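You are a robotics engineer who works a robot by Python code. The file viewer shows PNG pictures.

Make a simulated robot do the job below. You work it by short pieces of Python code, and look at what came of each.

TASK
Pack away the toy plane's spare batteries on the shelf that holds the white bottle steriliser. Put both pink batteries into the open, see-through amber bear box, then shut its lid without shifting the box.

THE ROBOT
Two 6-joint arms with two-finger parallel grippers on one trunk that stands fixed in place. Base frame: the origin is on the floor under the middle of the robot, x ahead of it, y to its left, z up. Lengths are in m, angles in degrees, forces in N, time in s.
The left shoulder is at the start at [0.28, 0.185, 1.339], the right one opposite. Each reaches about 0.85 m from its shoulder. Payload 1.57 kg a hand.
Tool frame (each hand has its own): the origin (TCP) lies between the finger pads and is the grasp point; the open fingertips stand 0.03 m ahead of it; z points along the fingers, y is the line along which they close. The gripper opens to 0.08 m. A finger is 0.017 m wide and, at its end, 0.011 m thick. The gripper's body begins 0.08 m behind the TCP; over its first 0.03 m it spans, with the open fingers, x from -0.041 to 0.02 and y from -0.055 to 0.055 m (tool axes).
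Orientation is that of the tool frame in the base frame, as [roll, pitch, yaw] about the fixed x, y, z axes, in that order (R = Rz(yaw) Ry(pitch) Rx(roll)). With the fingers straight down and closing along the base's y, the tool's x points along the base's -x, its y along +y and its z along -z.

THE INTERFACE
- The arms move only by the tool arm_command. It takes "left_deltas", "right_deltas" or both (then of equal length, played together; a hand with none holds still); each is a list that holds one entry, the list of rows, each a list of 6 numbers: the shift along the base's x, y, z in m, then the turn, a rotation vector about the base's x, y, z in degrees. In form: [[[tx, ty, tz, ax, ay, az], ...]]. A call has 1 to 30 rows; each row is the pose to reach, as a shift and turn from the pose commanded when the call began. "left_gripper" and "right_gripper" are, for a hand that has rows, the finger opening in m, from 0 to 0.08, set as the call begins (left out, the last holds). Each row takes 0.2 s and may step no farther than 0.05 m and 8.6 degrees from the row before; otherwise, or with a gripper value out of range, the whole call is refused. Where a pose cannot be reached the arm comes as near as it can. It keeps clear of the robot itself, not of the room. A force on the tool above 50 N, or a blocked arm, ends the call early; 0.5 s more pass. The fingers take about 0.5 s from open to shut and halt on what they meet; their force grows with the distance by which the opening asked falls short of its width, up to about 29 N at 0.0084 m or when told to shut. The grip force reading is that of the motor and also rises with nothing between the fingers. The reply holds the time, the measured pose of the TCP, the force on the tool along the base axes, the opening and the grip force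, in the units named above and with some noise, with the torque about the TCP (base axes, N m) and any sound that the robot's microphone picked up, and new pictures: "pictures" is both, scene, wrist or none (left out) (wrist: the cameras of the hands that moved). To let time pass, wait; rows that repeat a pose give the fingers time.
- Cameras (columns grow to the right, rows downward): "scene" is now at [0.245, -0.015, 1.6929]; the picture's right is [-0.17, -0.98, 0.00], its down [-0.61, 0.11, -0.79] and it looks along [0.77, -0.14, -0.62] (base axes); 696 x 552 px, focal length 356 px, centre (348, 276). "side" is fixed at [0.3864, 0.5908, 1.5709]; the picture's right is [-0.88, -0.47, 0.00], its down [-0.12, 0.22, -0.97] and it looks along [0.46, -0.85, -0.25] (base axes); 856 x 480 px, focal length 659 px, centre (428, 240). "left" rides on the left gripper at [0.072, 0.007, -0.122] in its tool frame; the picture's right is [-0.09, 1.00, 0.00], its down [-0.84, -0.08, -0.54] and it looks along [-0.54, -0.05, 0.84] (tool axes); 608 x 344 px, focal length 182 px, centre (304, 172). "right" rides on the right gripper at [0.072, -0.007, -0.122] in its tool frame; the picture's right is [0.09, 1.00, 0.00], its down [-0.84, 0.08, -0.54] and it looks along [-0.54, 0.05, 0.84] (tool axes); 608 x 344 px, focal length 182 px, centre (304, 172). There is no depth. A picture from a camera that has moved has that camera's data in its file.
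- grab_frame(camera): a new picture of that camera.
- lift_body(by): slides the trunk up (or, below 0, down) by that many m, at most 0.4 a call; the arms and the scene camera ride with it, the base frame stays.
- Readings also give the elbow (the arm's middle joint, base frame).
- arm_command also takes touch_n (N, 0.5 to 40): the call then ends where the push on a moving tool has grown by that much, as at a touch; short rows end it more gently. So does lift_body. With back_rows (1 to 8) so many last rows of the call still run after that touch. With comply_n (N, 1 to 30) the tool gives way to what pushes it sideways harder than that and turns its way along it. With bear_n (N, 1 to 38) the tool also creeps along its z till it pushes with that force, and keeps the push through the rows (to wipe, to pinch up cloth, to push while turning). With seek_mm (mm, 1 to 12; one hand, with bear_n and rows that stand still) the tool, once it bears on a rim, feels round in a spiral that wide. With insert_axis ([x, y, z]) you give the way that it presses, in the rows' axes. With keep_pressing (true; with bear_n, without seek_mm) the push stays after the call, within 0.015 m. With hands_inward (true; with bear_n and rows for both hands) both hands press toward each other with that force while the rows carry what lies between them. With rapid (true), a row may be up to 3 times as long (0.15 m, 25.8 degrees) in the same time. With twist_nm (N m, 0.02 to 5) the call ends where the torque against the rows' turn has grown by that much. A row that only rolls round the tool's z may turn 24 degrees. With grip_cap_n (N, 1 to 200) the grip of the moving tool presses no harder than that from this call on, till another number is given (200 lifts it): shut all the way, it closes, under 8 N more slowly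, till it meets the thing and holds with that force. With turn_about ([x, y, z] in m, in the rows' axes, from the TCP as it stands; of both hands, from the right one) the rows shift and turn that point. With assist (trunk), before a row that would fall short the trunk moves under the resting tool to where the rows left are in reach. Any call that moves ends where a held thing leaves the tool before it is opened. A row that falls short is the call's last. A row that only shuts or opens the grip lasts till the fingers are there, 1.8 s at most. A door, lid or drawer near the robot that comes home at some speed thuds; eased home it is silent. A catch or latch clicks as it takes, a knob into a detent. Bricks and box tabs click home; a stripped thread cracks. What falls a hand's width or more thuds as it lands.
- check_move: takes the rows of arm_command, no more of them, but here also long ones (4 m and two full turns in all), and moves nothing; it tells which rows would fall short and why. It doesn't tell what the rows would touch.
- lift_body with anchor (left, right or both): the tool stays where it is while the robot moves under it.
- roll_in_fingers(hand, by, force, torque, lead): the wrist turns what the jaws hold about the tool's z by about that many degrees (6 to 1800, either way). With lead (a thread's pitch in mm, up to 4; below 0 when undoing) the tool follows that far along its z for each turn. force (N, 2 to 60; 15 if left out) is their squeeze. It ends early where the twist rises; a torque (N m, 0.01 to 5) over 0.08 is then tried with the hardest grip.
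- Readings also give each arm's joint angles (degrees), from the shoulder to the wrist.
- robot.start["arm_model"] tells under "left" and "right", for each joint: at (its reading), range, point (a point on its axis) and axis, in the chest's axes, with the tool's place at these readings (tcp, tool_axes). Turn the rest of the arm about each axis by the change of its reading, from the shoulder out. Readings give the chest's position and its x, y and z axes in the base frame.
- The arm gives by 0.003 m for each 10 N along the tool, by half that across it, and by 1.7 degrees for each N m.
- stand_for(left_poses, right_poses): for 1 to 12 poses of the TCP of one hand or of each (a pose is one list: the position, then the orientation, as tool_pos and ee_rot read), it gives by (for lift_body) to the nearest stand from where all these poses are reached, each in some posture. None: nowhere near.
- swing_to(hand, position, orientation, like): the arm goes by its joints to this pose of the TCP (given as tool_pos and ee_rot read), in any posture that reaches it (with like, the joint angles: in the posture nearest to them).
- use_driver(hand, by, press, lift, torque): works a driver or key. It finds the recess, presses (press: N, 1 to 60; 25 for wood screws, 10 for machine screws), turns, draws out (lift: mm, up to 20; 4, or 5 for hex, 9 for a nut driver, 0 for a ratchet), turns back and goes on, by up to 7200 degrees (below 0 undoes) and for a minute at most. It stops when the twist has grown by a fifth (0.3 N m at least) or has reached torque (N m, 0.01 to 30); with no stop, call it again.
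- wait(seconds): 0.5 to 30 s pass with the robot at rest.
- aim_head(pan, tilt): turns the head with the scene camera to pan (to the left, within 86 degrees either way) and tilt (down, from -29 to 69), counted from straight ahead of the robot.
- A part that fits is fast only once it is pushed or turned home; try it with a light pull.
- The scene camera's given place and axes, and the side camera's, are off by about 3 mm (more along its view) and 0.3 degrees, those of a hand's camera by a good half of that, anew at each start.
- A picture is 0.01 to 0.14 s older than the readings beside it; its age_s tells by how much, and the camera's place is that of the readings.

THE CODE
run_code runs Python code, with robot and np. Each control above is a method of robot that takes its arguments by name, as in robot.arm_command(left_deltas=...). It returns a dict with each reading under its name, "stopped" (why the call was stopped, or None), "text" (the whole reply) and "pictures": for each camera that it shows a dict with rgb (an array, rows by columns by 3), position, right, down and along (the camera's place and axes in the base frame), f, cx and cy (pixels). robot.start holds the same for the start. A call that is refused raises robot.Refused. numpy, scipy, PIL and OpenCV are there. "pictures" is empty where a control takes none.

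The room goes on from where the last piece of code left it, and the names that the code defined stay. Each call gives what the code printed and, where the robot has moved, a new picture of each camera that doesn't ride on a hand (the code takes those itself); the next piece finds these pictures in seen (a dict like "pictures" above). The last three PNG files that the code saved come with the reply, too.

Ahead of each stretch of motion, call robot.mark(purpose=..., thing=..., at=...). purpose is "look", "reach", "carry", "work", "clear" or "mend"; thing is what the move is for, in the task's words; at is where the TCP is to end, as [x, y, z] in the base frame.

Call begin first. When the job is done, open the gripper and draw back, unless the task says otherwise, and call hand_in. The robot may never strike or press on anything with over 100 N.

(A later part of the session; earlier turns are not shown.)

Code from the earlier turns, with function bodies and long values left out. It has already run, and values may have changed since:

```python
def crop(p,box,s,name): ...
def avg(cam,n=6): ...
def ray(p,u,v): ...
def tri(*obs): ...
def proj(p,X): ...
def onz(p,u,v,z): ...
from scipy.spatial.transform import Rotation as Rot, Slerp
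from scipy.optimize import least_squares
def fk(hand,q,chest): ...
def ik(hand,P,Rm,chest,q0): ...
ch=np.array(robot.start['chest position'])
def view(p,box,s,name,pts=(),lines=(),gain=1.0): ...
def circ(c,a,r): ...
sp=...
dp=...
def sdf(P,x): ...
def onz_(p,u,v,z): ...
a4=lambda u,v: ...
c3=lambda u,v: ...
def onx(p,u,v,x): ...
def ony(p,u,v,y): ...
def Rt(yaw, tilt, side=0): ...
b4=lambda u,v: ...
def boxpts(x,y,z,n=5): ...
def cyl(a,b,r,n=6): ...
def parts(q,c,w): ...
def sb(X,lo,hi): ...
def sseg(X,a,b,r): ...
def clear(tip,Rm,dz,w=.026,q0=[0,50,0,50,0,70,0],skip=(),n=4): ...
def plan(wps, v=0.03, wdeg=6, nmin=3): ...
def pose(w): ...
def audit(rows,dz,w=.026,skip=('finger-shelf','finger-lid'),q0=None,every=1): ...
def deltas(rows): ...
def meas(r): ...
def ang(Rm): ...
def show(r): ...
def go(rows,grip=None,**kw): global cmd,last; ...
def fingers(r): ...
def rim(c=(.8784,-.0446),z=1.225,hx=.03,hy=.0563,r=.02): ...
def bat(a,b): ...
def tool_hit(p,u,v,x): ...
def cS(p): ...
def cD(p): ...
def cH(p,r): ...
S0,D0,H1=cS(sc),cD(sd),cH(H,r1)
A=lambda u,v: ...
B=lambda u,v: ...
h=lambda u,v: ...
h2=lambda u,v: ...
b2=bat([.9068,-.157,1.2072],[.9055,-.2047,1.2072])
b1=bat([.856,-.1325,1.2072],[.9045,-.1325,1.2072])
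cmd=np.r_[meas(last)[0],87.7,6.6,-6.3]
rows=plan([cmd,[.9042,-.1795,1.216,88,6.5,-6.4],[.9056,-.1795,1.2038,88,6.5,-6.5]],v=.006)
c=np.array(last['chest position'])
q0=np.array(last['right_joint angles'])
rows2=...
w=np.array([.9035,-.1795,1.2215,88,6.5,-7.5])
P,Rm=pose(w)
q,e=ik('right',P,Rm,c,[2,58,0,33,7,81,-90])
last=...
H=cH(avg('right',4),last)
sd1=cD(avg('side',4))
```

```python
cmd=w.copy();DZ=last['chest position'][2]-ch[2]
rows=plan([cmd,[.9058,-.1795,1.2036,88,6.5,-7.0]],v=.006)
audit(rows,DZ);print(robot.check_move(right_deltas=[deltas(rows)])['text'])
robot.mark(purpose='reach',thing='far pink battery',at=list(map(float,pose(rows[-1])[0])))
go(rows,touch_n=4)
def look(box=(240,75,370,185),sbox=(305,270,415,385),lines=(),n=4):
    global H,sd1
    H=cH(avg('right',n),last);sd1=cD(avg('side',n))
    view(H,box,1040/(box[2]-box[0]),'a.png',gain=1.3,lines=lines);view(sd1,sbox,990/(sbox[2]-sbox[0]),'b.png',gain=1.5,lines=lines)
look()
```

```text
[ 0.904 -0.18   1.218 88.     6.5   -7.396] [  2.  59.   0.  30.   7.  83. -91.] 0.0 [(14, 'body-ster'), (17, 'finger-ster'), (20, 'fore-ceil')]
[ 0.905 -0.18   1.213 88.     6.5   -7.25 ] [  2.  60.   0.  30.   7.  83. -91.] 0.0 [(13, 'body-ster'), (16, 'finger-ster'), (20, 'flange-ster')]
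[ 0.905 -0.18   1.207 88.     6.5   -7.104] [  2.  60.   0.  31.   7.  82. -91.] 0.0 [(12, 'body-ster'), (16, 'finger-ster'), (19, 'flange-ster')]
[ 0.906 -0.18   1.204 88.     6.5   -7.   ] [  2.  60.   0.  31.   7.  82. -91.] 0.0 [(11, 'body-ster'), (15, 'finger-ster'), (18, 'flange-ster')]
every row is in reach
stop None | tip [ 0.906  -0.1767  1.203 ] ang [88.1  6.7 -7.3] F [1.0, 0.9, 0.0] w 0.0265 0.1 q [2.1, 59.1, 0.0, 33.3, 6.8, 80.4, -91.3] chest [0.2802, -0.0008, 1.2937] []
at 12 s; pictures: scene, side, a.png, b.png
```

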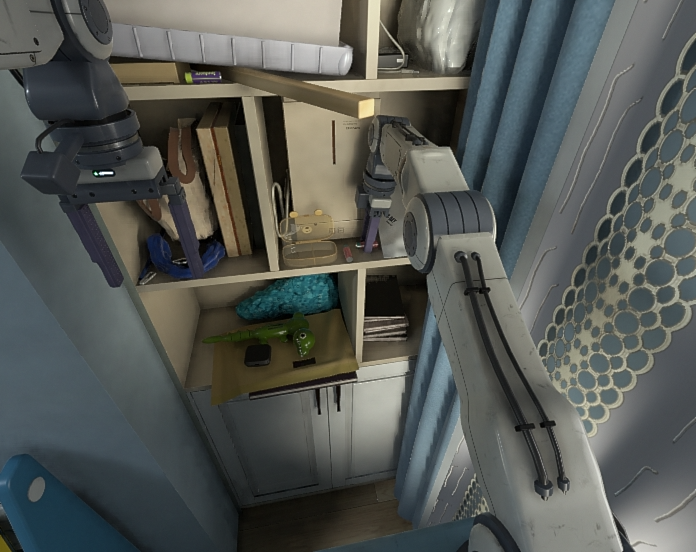

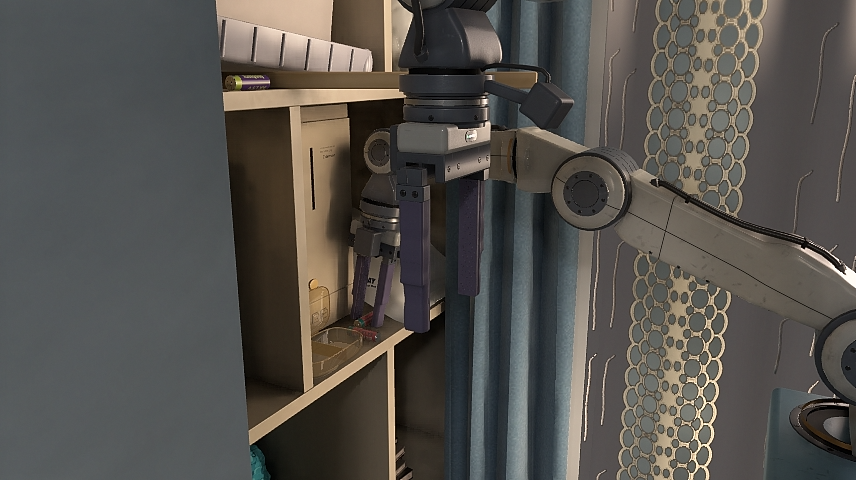

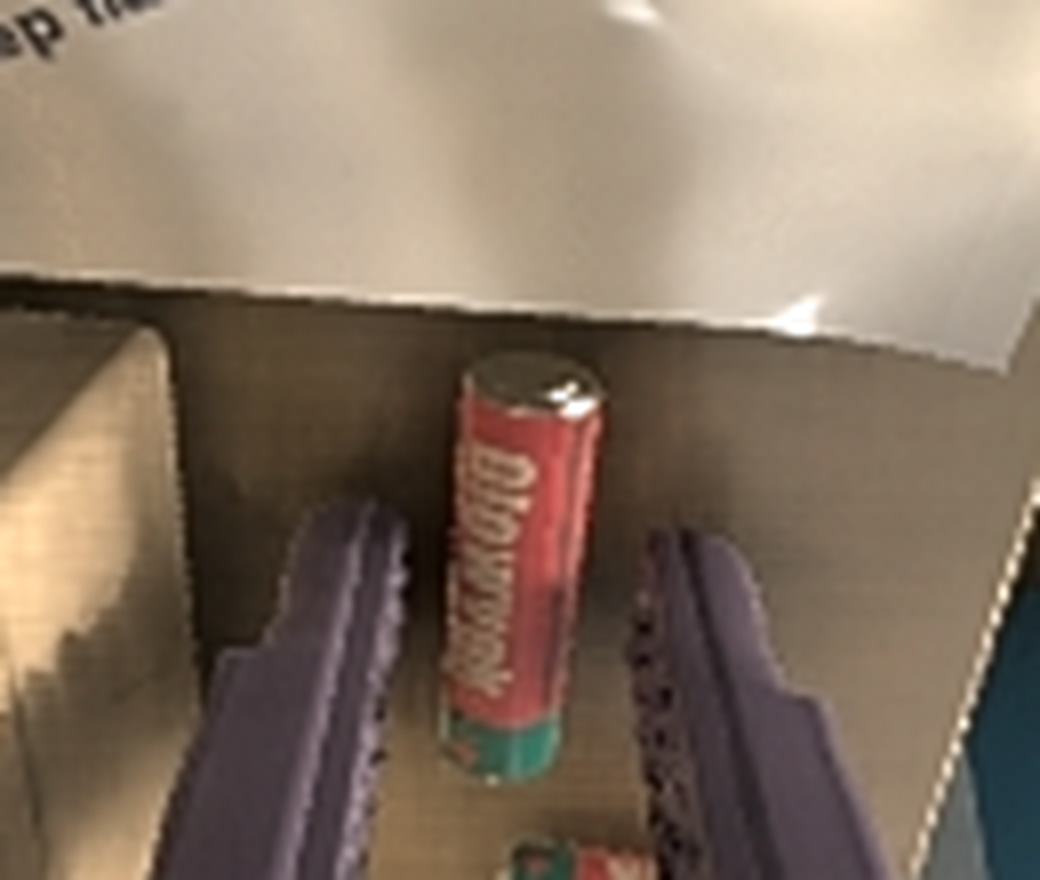

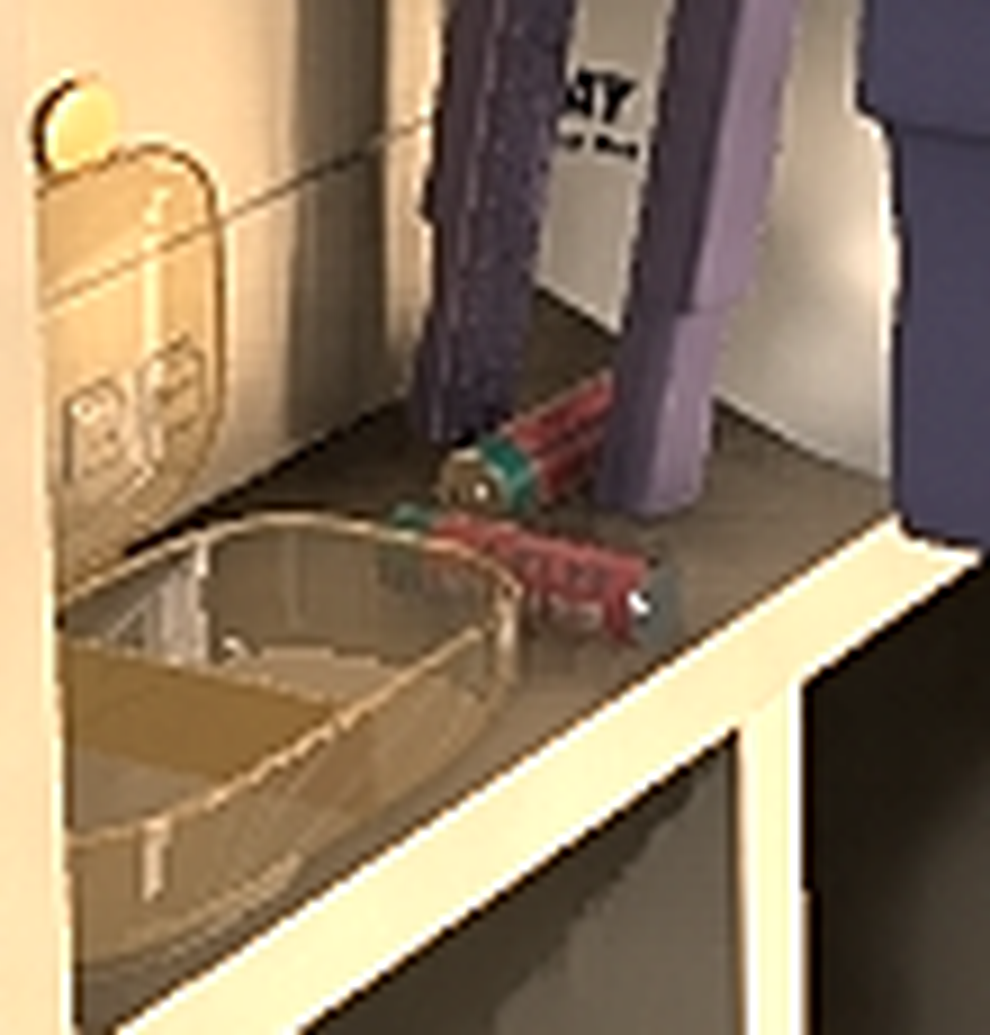

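```python
go([cmd],0.0,grip_cap_n=12)
look()
rows=plan([cmd,[.9035,-.178,1.218,88,7,-8],[.894,-.15,1.231,88.5,15,-8],[.887,-.10,1.239,89.5,24,-7],[.8855,-.055,1.239,90,24,-6.5],[.8855,-.027,1.2335,90,19,-6.5]],v=.016,wdeg=4)
audit(rows,DZ,w=.014);print(robot.check_move(right_deltas=[deltas(rows)])['text'])
# lowest points of the carried battery's two ends
Rg=Rt(*cmd[3:]);ends=(np.array([[.9068,-.1555,1.2072],[.9055,-.2057,1.2072]])-cmd[:3])@Rg
for r in rows: print((r[:3]+ends@Rt(*r[3:]).T-[0,0,.0072]).ravel())
```

```text
stop None | tip [ 0.9061 -0.1766  1.203 ] ang [88.1  6.7 -6.9] F [-0.3, 0.8, 0.0] w 0.013 12.5 q [2.1, 60.2, 0.0, 31.0, 6.8, 82.0, -91.2] chest [0.2802, -0.0008, 1.2937] []
[ 0.905 -0.179  1.209 88.     6.561 -7.421] [  2.  59.   0.  32.   7.  81. -91.] 0.0 [(13, 'body-ster'), (20, 'flange-ster'), (22, 'finger-ster')]
[ 0.904 -0.178  1.217 88.     6.952 -7.994] [  2.  58.   0.  34.   7.  81. -91.] 0.0 [(16, 'body-ster'), (21, 'fore-ceil'), (21, 'wrist-ceil')]
[ 0.9   -0.17   1.225 88.126  9.471 -8.   ] [  3.  56.   0.  36.  10.  80. -92.] 0.0 [(13, 'wrist-ceil'), (20, 'body-ster'), (20, 'fore-ceil')]
[ 0.895 -0.155  1.23  88.413 13.859 -8.   ] [  3.  54.   0.  39.  14.  79. -94.] 0.0 [(10, 'wrist-ceil'), (22, 'fore-ceil'), (24, 'cam-curt')]
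[ 0.892 -0.141  1.233 88.685 17.206 -7.925] [  3.  54.   0.  41.  18.  79. -95.] 0.0 [(9, 'wrist-ceil'), (23, 'fore-ceil'), (26, 'cam-curt')]
[ 0.89  -0.127  1.236 88.993 20.571 -7.621] [  3.  53.   0.  41.  21.  79. -96.] 0.0 [(9, 'wrist-ceil'), (24, 'fore-ceil'), (28, 'body-ster')]
[ 0.888 -0.112  1.238 89.294 23.161 -7.245] [  3.  54.   0.  41.  24.  80. -97.] 0.0 [(10, 'wrist-ceil'), (24, 'fore-ceil'), (29, 'body-ster')]
[ 0.887 -0.098  1.239 89.532 24.    -6.968] [  2.  54.   0.  41.  25.  80. -96.] 0.0 [(11, 'wrist-ceil'), (24, 'fore-ceil'), (29, 'body-ster')]
[ 0.886 -0.083  1.239 89.75  24.    -6.75 ] [  0.  54.   0.  41.  24.  79. -95.] 0.0 [(11, 'wrist-ceil'), (23, 'fore-ceil'), (29, 'body-ster')]
[ 0.886 -0.069  1.239 89.93  24.    -6.57 ] [ -1.  54.   0.  41.  24.  79. -93.] 0.0 [(10, 'wrist-ceil'), (23, 'fore-ceil'), (29, 'body-ster')]
[ 0.886 -0.054  1.239 90.    23.994 -6.5  ] [ -3.  54.   0.  40.  24.  79. -92.] 0.0 [(10, 'wrist-ceil'), (23, 'fore-ceil'), (29, 'body-ster')]
[ 0.886 -0.04   1.237 90.    22.269 -6.5  ] [ -5.  55.   0.  39.  22.  79. -89.] 0.0 [(10, 'wrist-ceil'), (23, 'fore-ceil'), (29, 'body-ster')]
[ 0.886 -0.031  1.235 90.    20.119 -6.5  ] [ -7.  55.   0.  38.  20.  79. -87.] 0.0 [(10, 'wrist-ceil'), (23, 'fore-ceil'), (30, 'body-ster')]
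[ 0.886 -0.027  1.234 90.    19.    -6.5  ] [ -7.  56.   0.  37.  18.  79. -86.] 0.0 [(10, 'wrist-ceil'), (23, 'fore-ceil'), (29, 'fore-stick')]
every row is in reach
[ 0.9062 -0.1553  1.2052  0.9049 -0.2055  1.2052]
[ 0.9046 -0.1542  1.214   0.9033 -0.2044  1.2136]
[ 0.9005 -0.1463  1.2224  0.8997 -0.1964  1.2198]
[ 0.8954 -0.1313  1.2292  0.8954 -0.1811  1.2229]
[ 0.8922 -0.1179  1.234   0.8928 -0.1672  1.2248]
[ 0.8895 -0.1042  1.2384  0.8908 -0.153   1.2263]
[ 0.8875 -0.0902  1.2414  0.8892 -0.1383  1.2272]
[ 0.8864 -0.0759  1.2424  0.8883 -0.1238  1.2274]
[ 0.8856 -0.0614  1.2424  0.8876 -0.1093  1.2274]
[ 0.8851 -0.0468  1.2424  0.8872 -0.0947  1.2274]
[ 0.8849 -0.0324  1.2424  0.8871 -0.0803  1.2274]
[ 0.885  -0.0183  1.2398  0.887  -0.0666  1.2263]
[ 0.8851 -0.0089  1.2366  0.8869 -0.0577  1.2249]
[ 0.8851 -0.0043  1.235   0.8868 -0.0533  1.2242]
at 13 s; pictures: scene, side, a.png, b.png
```

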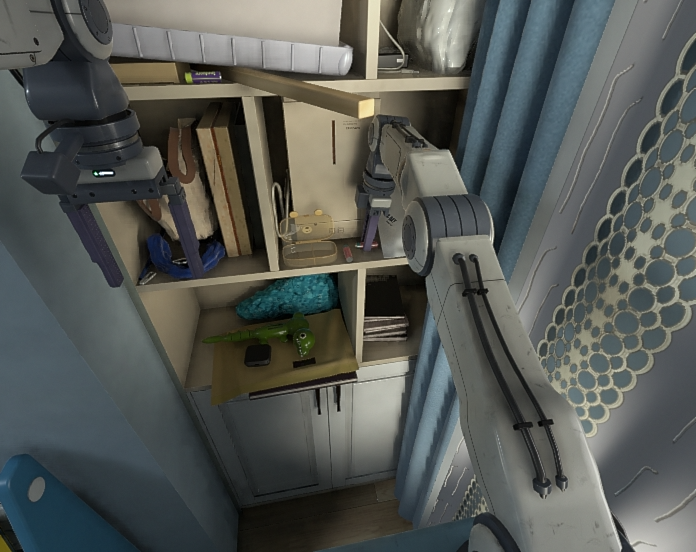

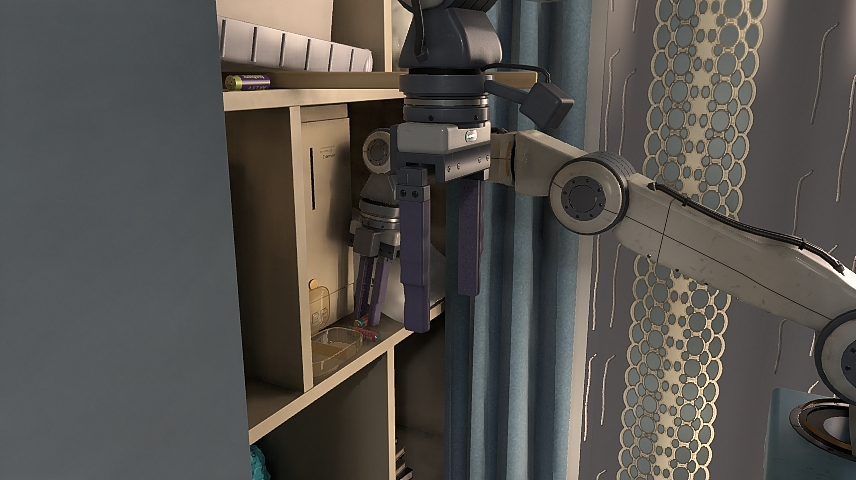

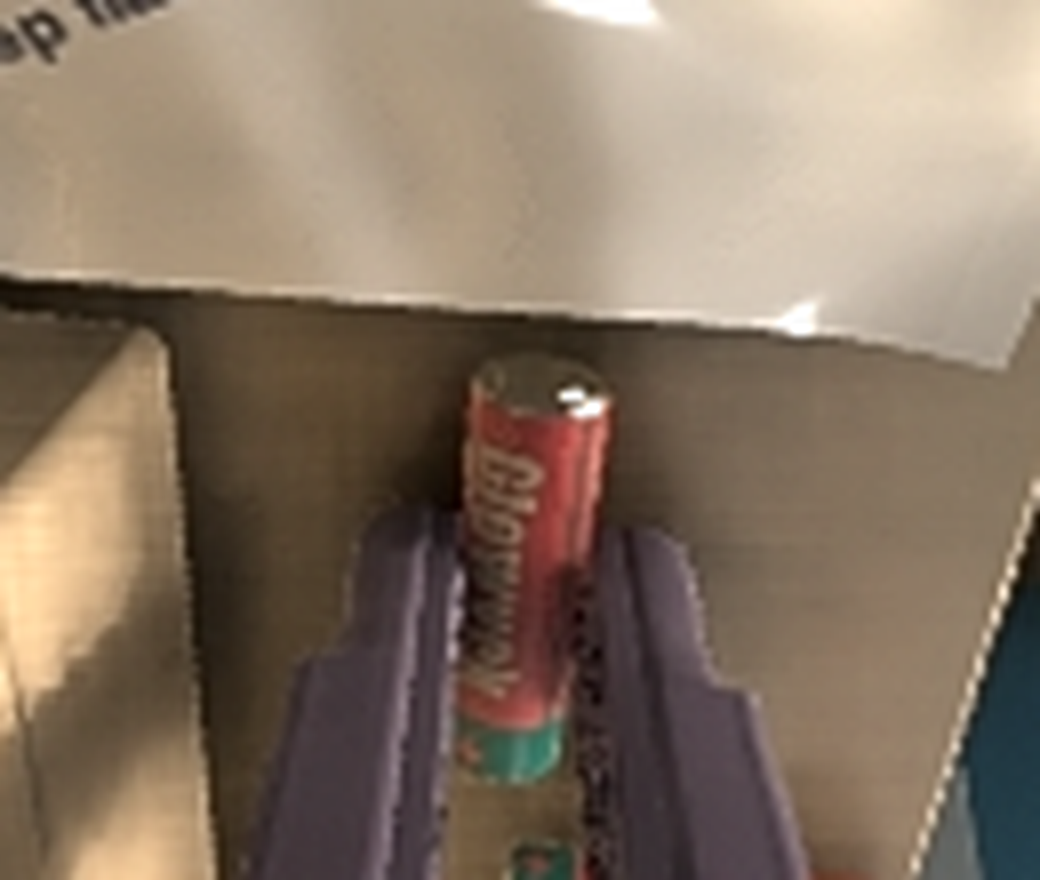

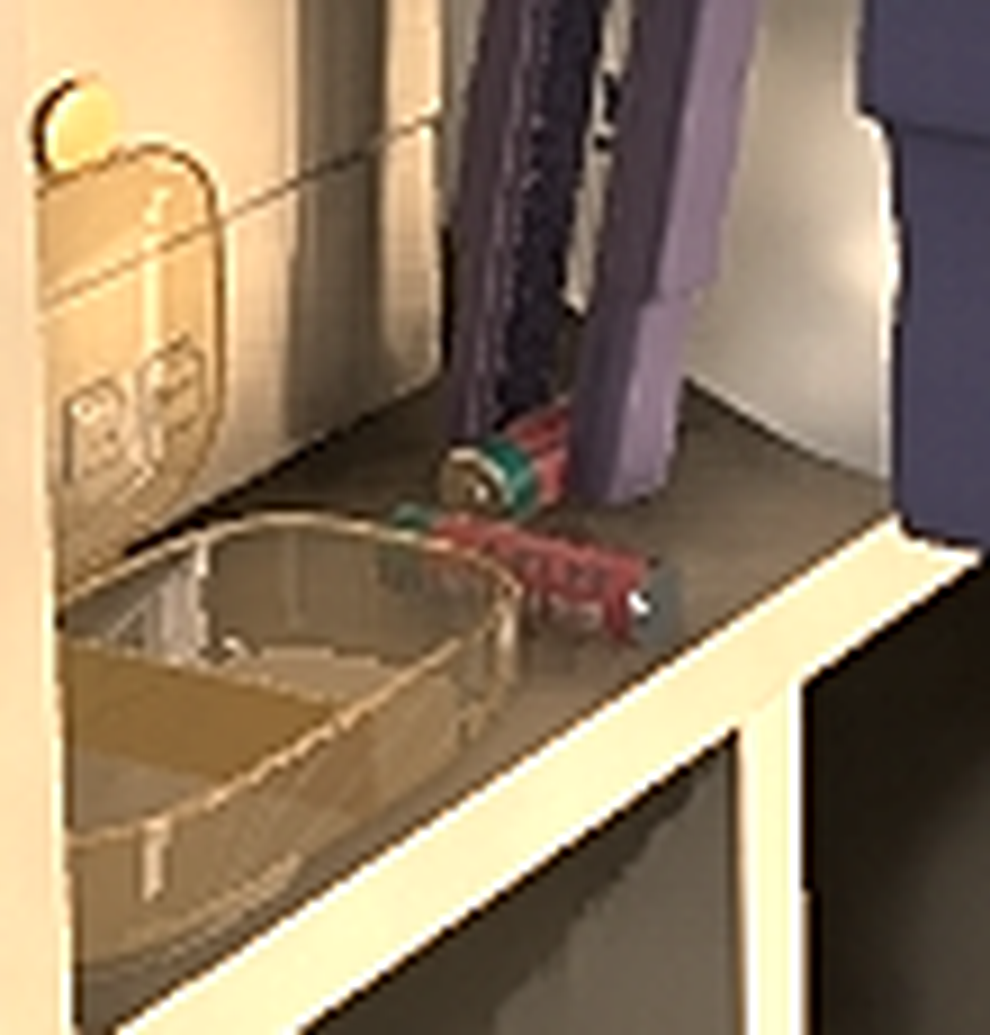

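```python
tg,Rg=meas(last);ends=(np.array([[.9066,-.157,1.2072],[.905,-.2047,1.2072]])-tg)@Rg;print(ends)
rows=plan([cmd,[.9035,-.178,1.218,88,7,-8],[.894,-.15,1.2315,88.5,15,-8],[.887,-.10,1.240,89.5,24,-7],[.8855,-.055,1.240,89.5,24,-6.5],[.8855,-.025,1.235,89,19,-6.5]],v=.016,wdeg=4)
robot.mark(purpose='carry',thing='far pink battery into the amber bear box',at=[.882,-.027,1.236])
go(rows)
def held(r):
    t,Rm=meas(r);e=t+ends@Rm.T;print('held',e);return bat(*e)
RIM=rim((.8855,-.0513),1.221,.0302,.0574,.0215)
look(lines=held(last)+[RIM]);view(H,(200,30,420,210),5,'c.png',gain=1.2)
```

```text
[[-0.02   -0.0004 -0.0018]
 [ 0.0274 -0.0004 -0.0074]]
stop None | tip [ 0.8856 -0.0245  1.2359] ang [88.9 19.2 -6.8] F [1.0, -0.5, -0.6] w 0.013 12.0 q [-7.7, 54.3, 0.0, 39.2, 18.3, 77.4, -85.0] chest [0.2803, -0.0008, 1.2936] []
held [[ 0.8854 -0.0062  1.2442]
 [ 0.8857 -0.0528  1.2339]]
at 17 s; pictures: scene, side, a.png, b.png, c.png
```

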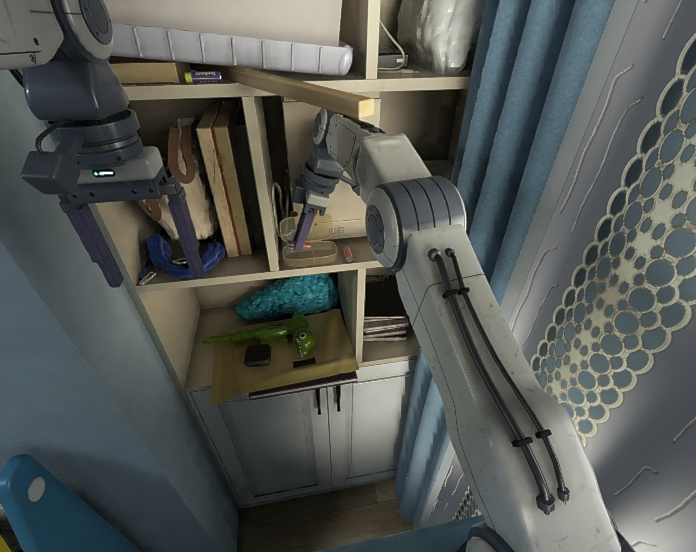

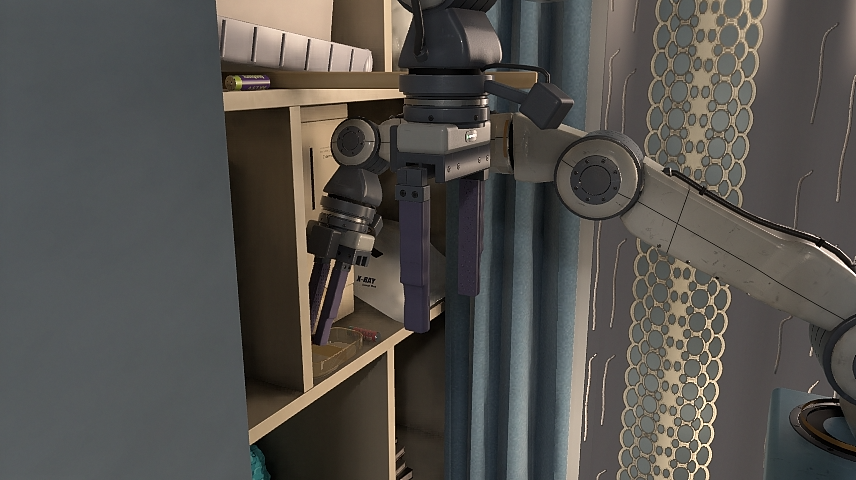

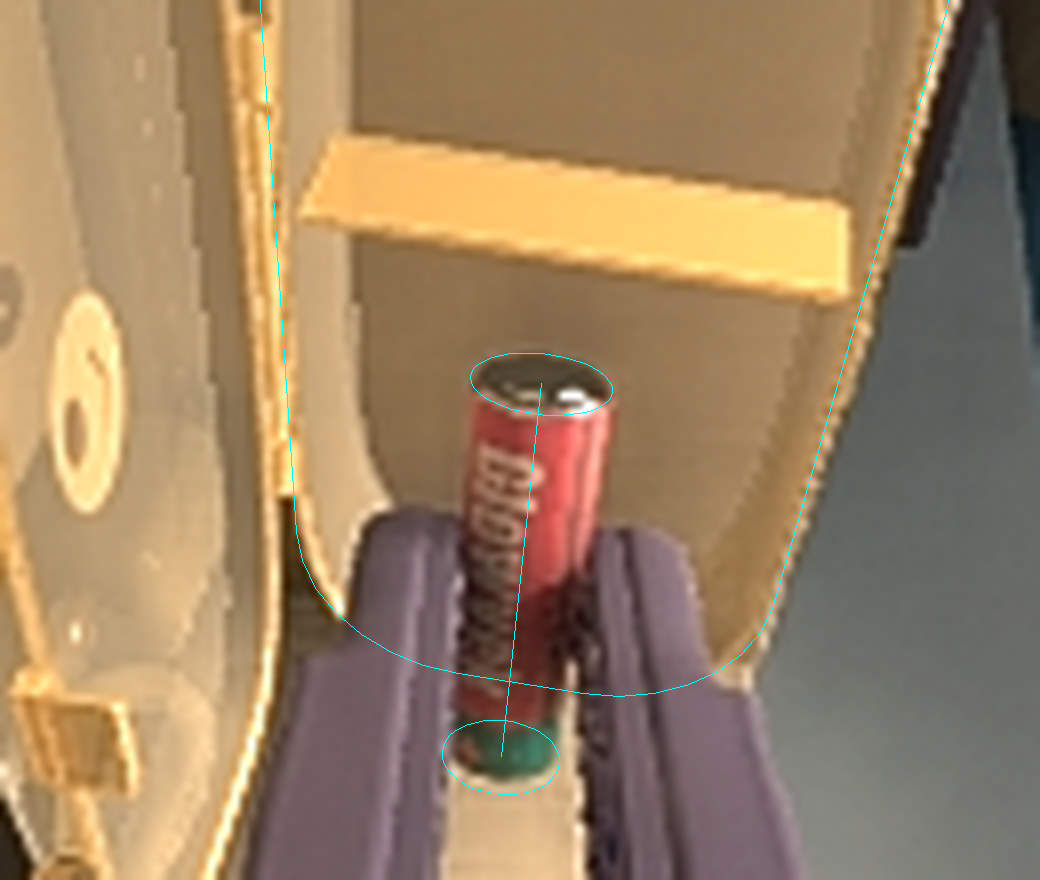

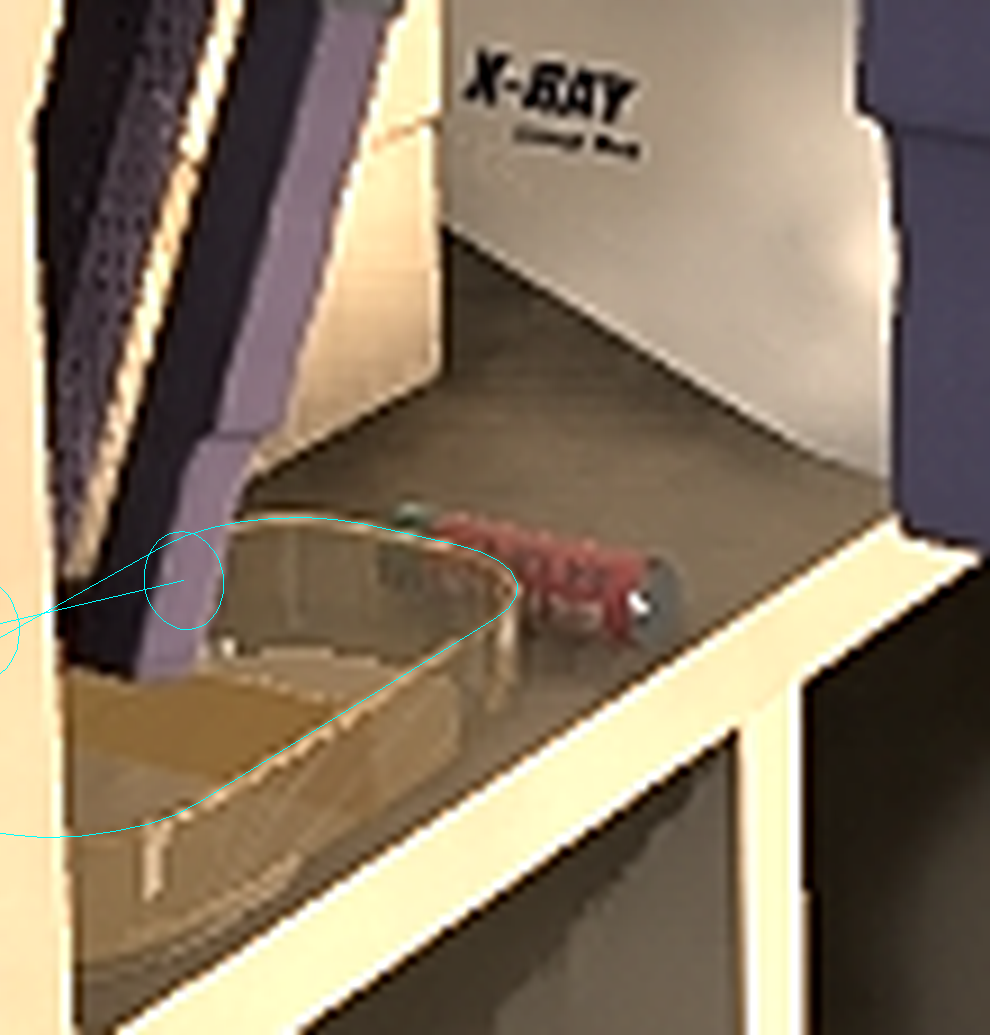

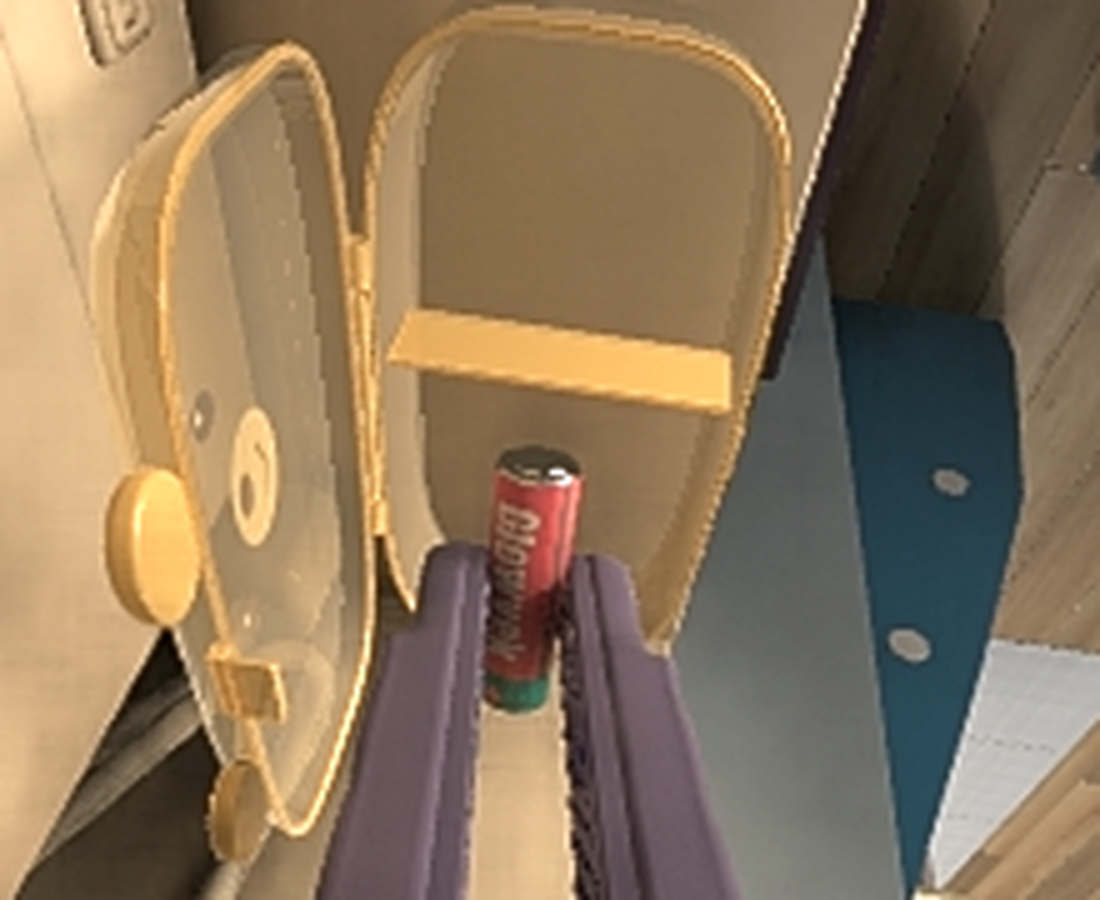

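```python
H3=cH(avg('right',10),last);r3=last;S3=cS(avg('scene',8))
h3=lambda u,v:(H3,200+u/5,30+v/5);h3a=lambda u,v:(H3,240+u/8,75+v/8)
print('div foot',onz(*h3a(338,134),1.2015),onz(*h3a(848,205),1.2015))
for z in[1.214,1.216,1.218]:print('div top',onz(*h3a(300,217),z),onz(*h3a(848,302),z))
print('div top tri',tri(h3a(848,298),(D0,300+425/10,270+783/10)))
pts3=[(480,8),(420,40),(375,120),(600,15),(720,45),(775,95),(792,170),(778,310),(745,430),(700,580),(675,635),(392,575),(408,612)]
obs=[(S0,275+u/11,220+v/11) for u,v in sp]+[(D0,300+u/10,270+v/10) for u,v in dp]+[h3(*p) for p in pts3]
r=least_squares(lambda x:[sdf(onz_(*o,x[6]),x)*1000 for o in obs],[.88,-.045,0,.03,.057,.02,1.225],x_scale=.01);print(r.x.round(4),r.fun.round(1))
print([onz(*h3(*p),1.221) for p in pts3])
print('earR',tri(h3(160,548),A(357,184),B(203,262)),'earL',tri(h3(243,812),A(215,198)))
print('tab',tri(h3(225,682),A(287,204)),'snout',tri(h3(254,476),A(290,280)))
print('hinge',tri(h3(358,240),A(372,341)),tri(h3(380,535),A(232,354)),onz(*h3(358,240),1.222),onz(*h3(380,535),1.222))
view(S3,(270,200,350,275),13,'a.png',gain=1.3,lines=held(last)+[RIM])
```

```text
div foot [ 0.9136 -0.0577  1.2015] [ 0.8566 -0.0579  1.2015]
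div top [ 0.915  -0.0547  1.214 ] [ 0.8556 -0.0541  1.214 ]
div top [ 0.9144 -0.0559  1.216 ] [ 0.8559 -0.0553  1.216 ]
div top [ 0.9139 -0.0572  1.218 ] [ 0.8562 -0.0566  1.218 ]
div top tri (array([ 0.8583, -0.0559,  1.2186]), [0.0024, 0.0024])
[ 0.8847 -0.0506  0.0009  0.0303  0.0573  0.0216  1.2212] [ 0.4 -1.5 -0.7 -0.4  0.7 -0.2  0.3 -0.3 -0.3 -0.  -0.4 -1.2 -0.3  1.1  0.2 -0.8  0.8  0.  -0.7 -0.4 -0.2 -0.1  0.8 -1.4 -1.6  1.9  0.7  0.3 -0.6  0.7  0.2  0.1 -1.2
  0.4  0.8  0.9  0.9 -0.2  1.2]
[array([ 0.8992, -0.1077,  1.221 ]), array([ 0.9067, -0.1037,  1.221 ]), array([ 0.913 , -0.0941,  1.221 ]), array([ 0.8847, -0.1086,  1.221 ]), array([ 0.8699, -0.1072,  1.221 ]), array([ 0.862 , -0.1028,  1.221 ]), array([ 0.8575, -0.0948,  1.221 ]), array([ 0.854 , -0.0763,  1.221 ]), array([ 0.8535, -0.0559,  1.221 ]), array([ 0.8534, -0.0222,  1.221 ]), array([ 0.8551, -0.0063,  1.221 ]), array([ 0.9145, -0.0109,  1.221 ]), array([ 0.9115, -0.0007,  1.221 ])]
earR (array([ 0.9195, -0.0769,  1.2906]), [0.0013, 0.0006, 0.0009]) earL (array([ 0.9202, -0.0249,  1.2893]), [0.0007, 0.0007])
tab (array([ 0.9192, -0.0505,  1.2851]), [0.0003, 0.0003]) snout (array([ 0.9292, -0.0503,  1.2451]), [0.0008, 0.0008])
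hinge (array([ 0.916 , -0.0788,  1.2232]), [0.0002, 0.0002]) (array([ 0.9151, -0.025 ,  1.2247]), [0.0003, 0.0003]) [ 0.9163 -0.0784  1.222 ] [ 0.9161 -0.0221  1.222 ]
held [[ 0.8854 -0.0062  1.2442]
 [ 0.8857 -0.0528  1.2339]]
at 17 s; pictures: a.png
```

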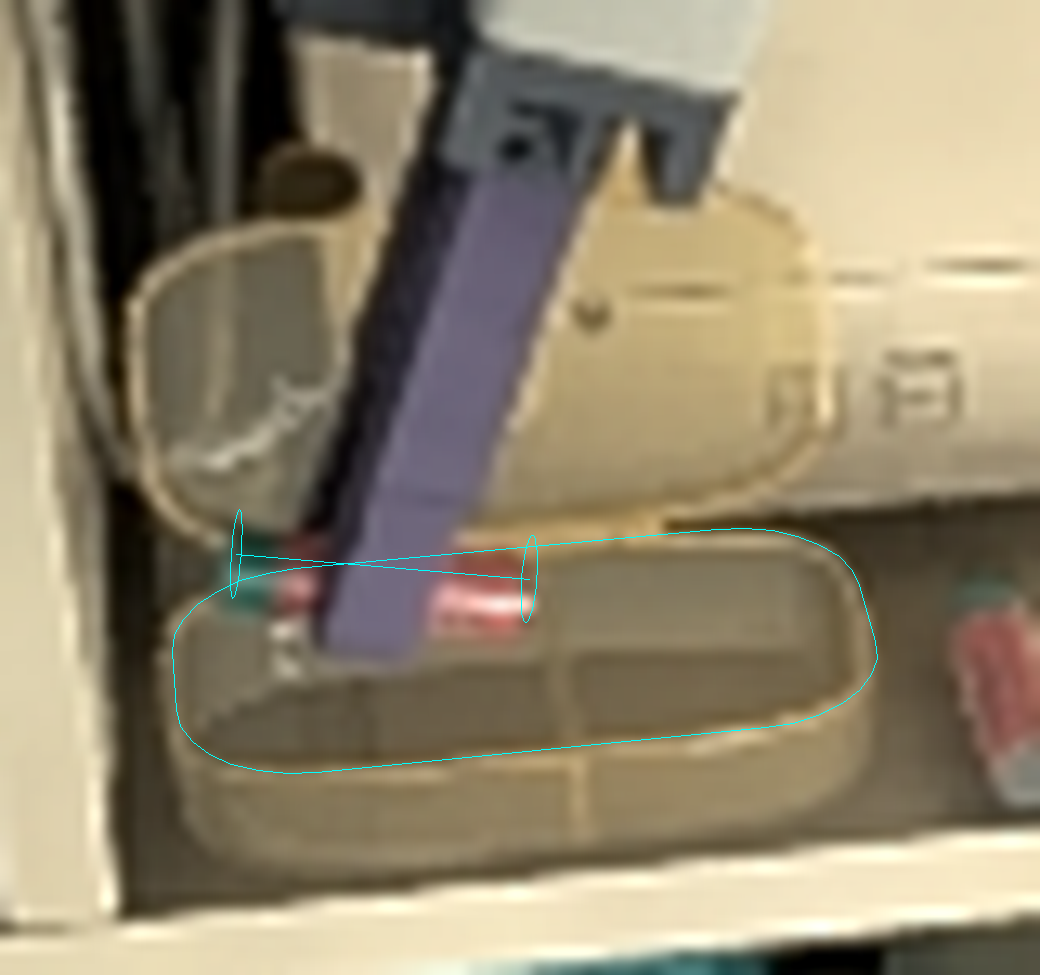

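```python
RIM=rim((.8846,-.0506),1.221,.0303,.0574,.0215)
rows=plan([cmd,[.8855,-.0218,1.223,89,13,-6.2],[.8855,-.0215,1.2052,89,7.3,-6]],v=.008,wdeg=3)
audit(rows,DZ,w=.014);print(robot.check_move(right_deltas=[deltas(rows)])['text'])
robot.mark(purpose='carry',thing='far pink battery into the amber bear box',at=list(map(float,pose(rows[-1])[0])))
go(rows,touch_n=3)
look(box=(200,30,420,210),lines=held(last)+[RIM])
view(cS(avg('scene',6)),(270,200,350,275),13,'c.png',gain=1.3,lines=[RIM])
```

```text
[ 0.886 -0.024  1.233 89.    17.603 -6.423] [ -8.  56.   0.  36.  17.  79. -84.] 0.0 [(10, 'wrist-ceil'), (24, 'fore-ceil'), (27, 'fore-stick')]
[ 0.886 -0.022  1.228 89.    15.068 -6.293] [-10.  57.   0.  35.  14.  80. -82.] 0.0 [(13, 'wrist-ceil'), (25, 'fore-ceil'), (28, 'body-div')]
[ 0.886 -0.022  1.222 89.    12.693 -6.188] [-11.  58.   0.  33.  11.  80. -80.] 0.0 [(17, 'wrist-ceil'), (22, 'body-div'), (26, 'fore-ceil')]
[ 0.886 -0.022  1.216 89.    10.457 -6.1  ] [-12.  59.   0.  32.   9.  81. -79.] 0.0 [(18, 'body-div'), (22, 'wrist-ceil'), (24, 'body-lid')]
[ 0.886 -0.022  1.209 89.     8.353 -6.029] [-12.  59.   0.  32.   7.  81. -78.] 0.0 [(13, 'body-div'), (19, 'body-lid'), (20, 'flange-div')]
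[ 0.886 -0.022  1.205 89.     7.3   -6.   ] [-13.  60.   0.  31.   6.  81. -77.] 0.0 [(11, 'body-div'), (15, 'body-lid'), (17, 'flange-div')]
every row is in reach
stop None | tip [ 0.8843 -0.0216  1.207 ] ang [89.2  7.3 -6. ] F [-0.4, 0.5, 0.4] w 0.013 11.8 q [-12.8, 59.2, 0.0, 32.7, 5.9, 80.6, -77.4] chest [0.2802, -0.0008, 1.2937] []
held [[ 0.8845 -0.0021  1.2114]
 [ 0.8839 -0.0498  1.2109]]
at 19 s; pictures: scene, side, a.png, b.png, c.png
```

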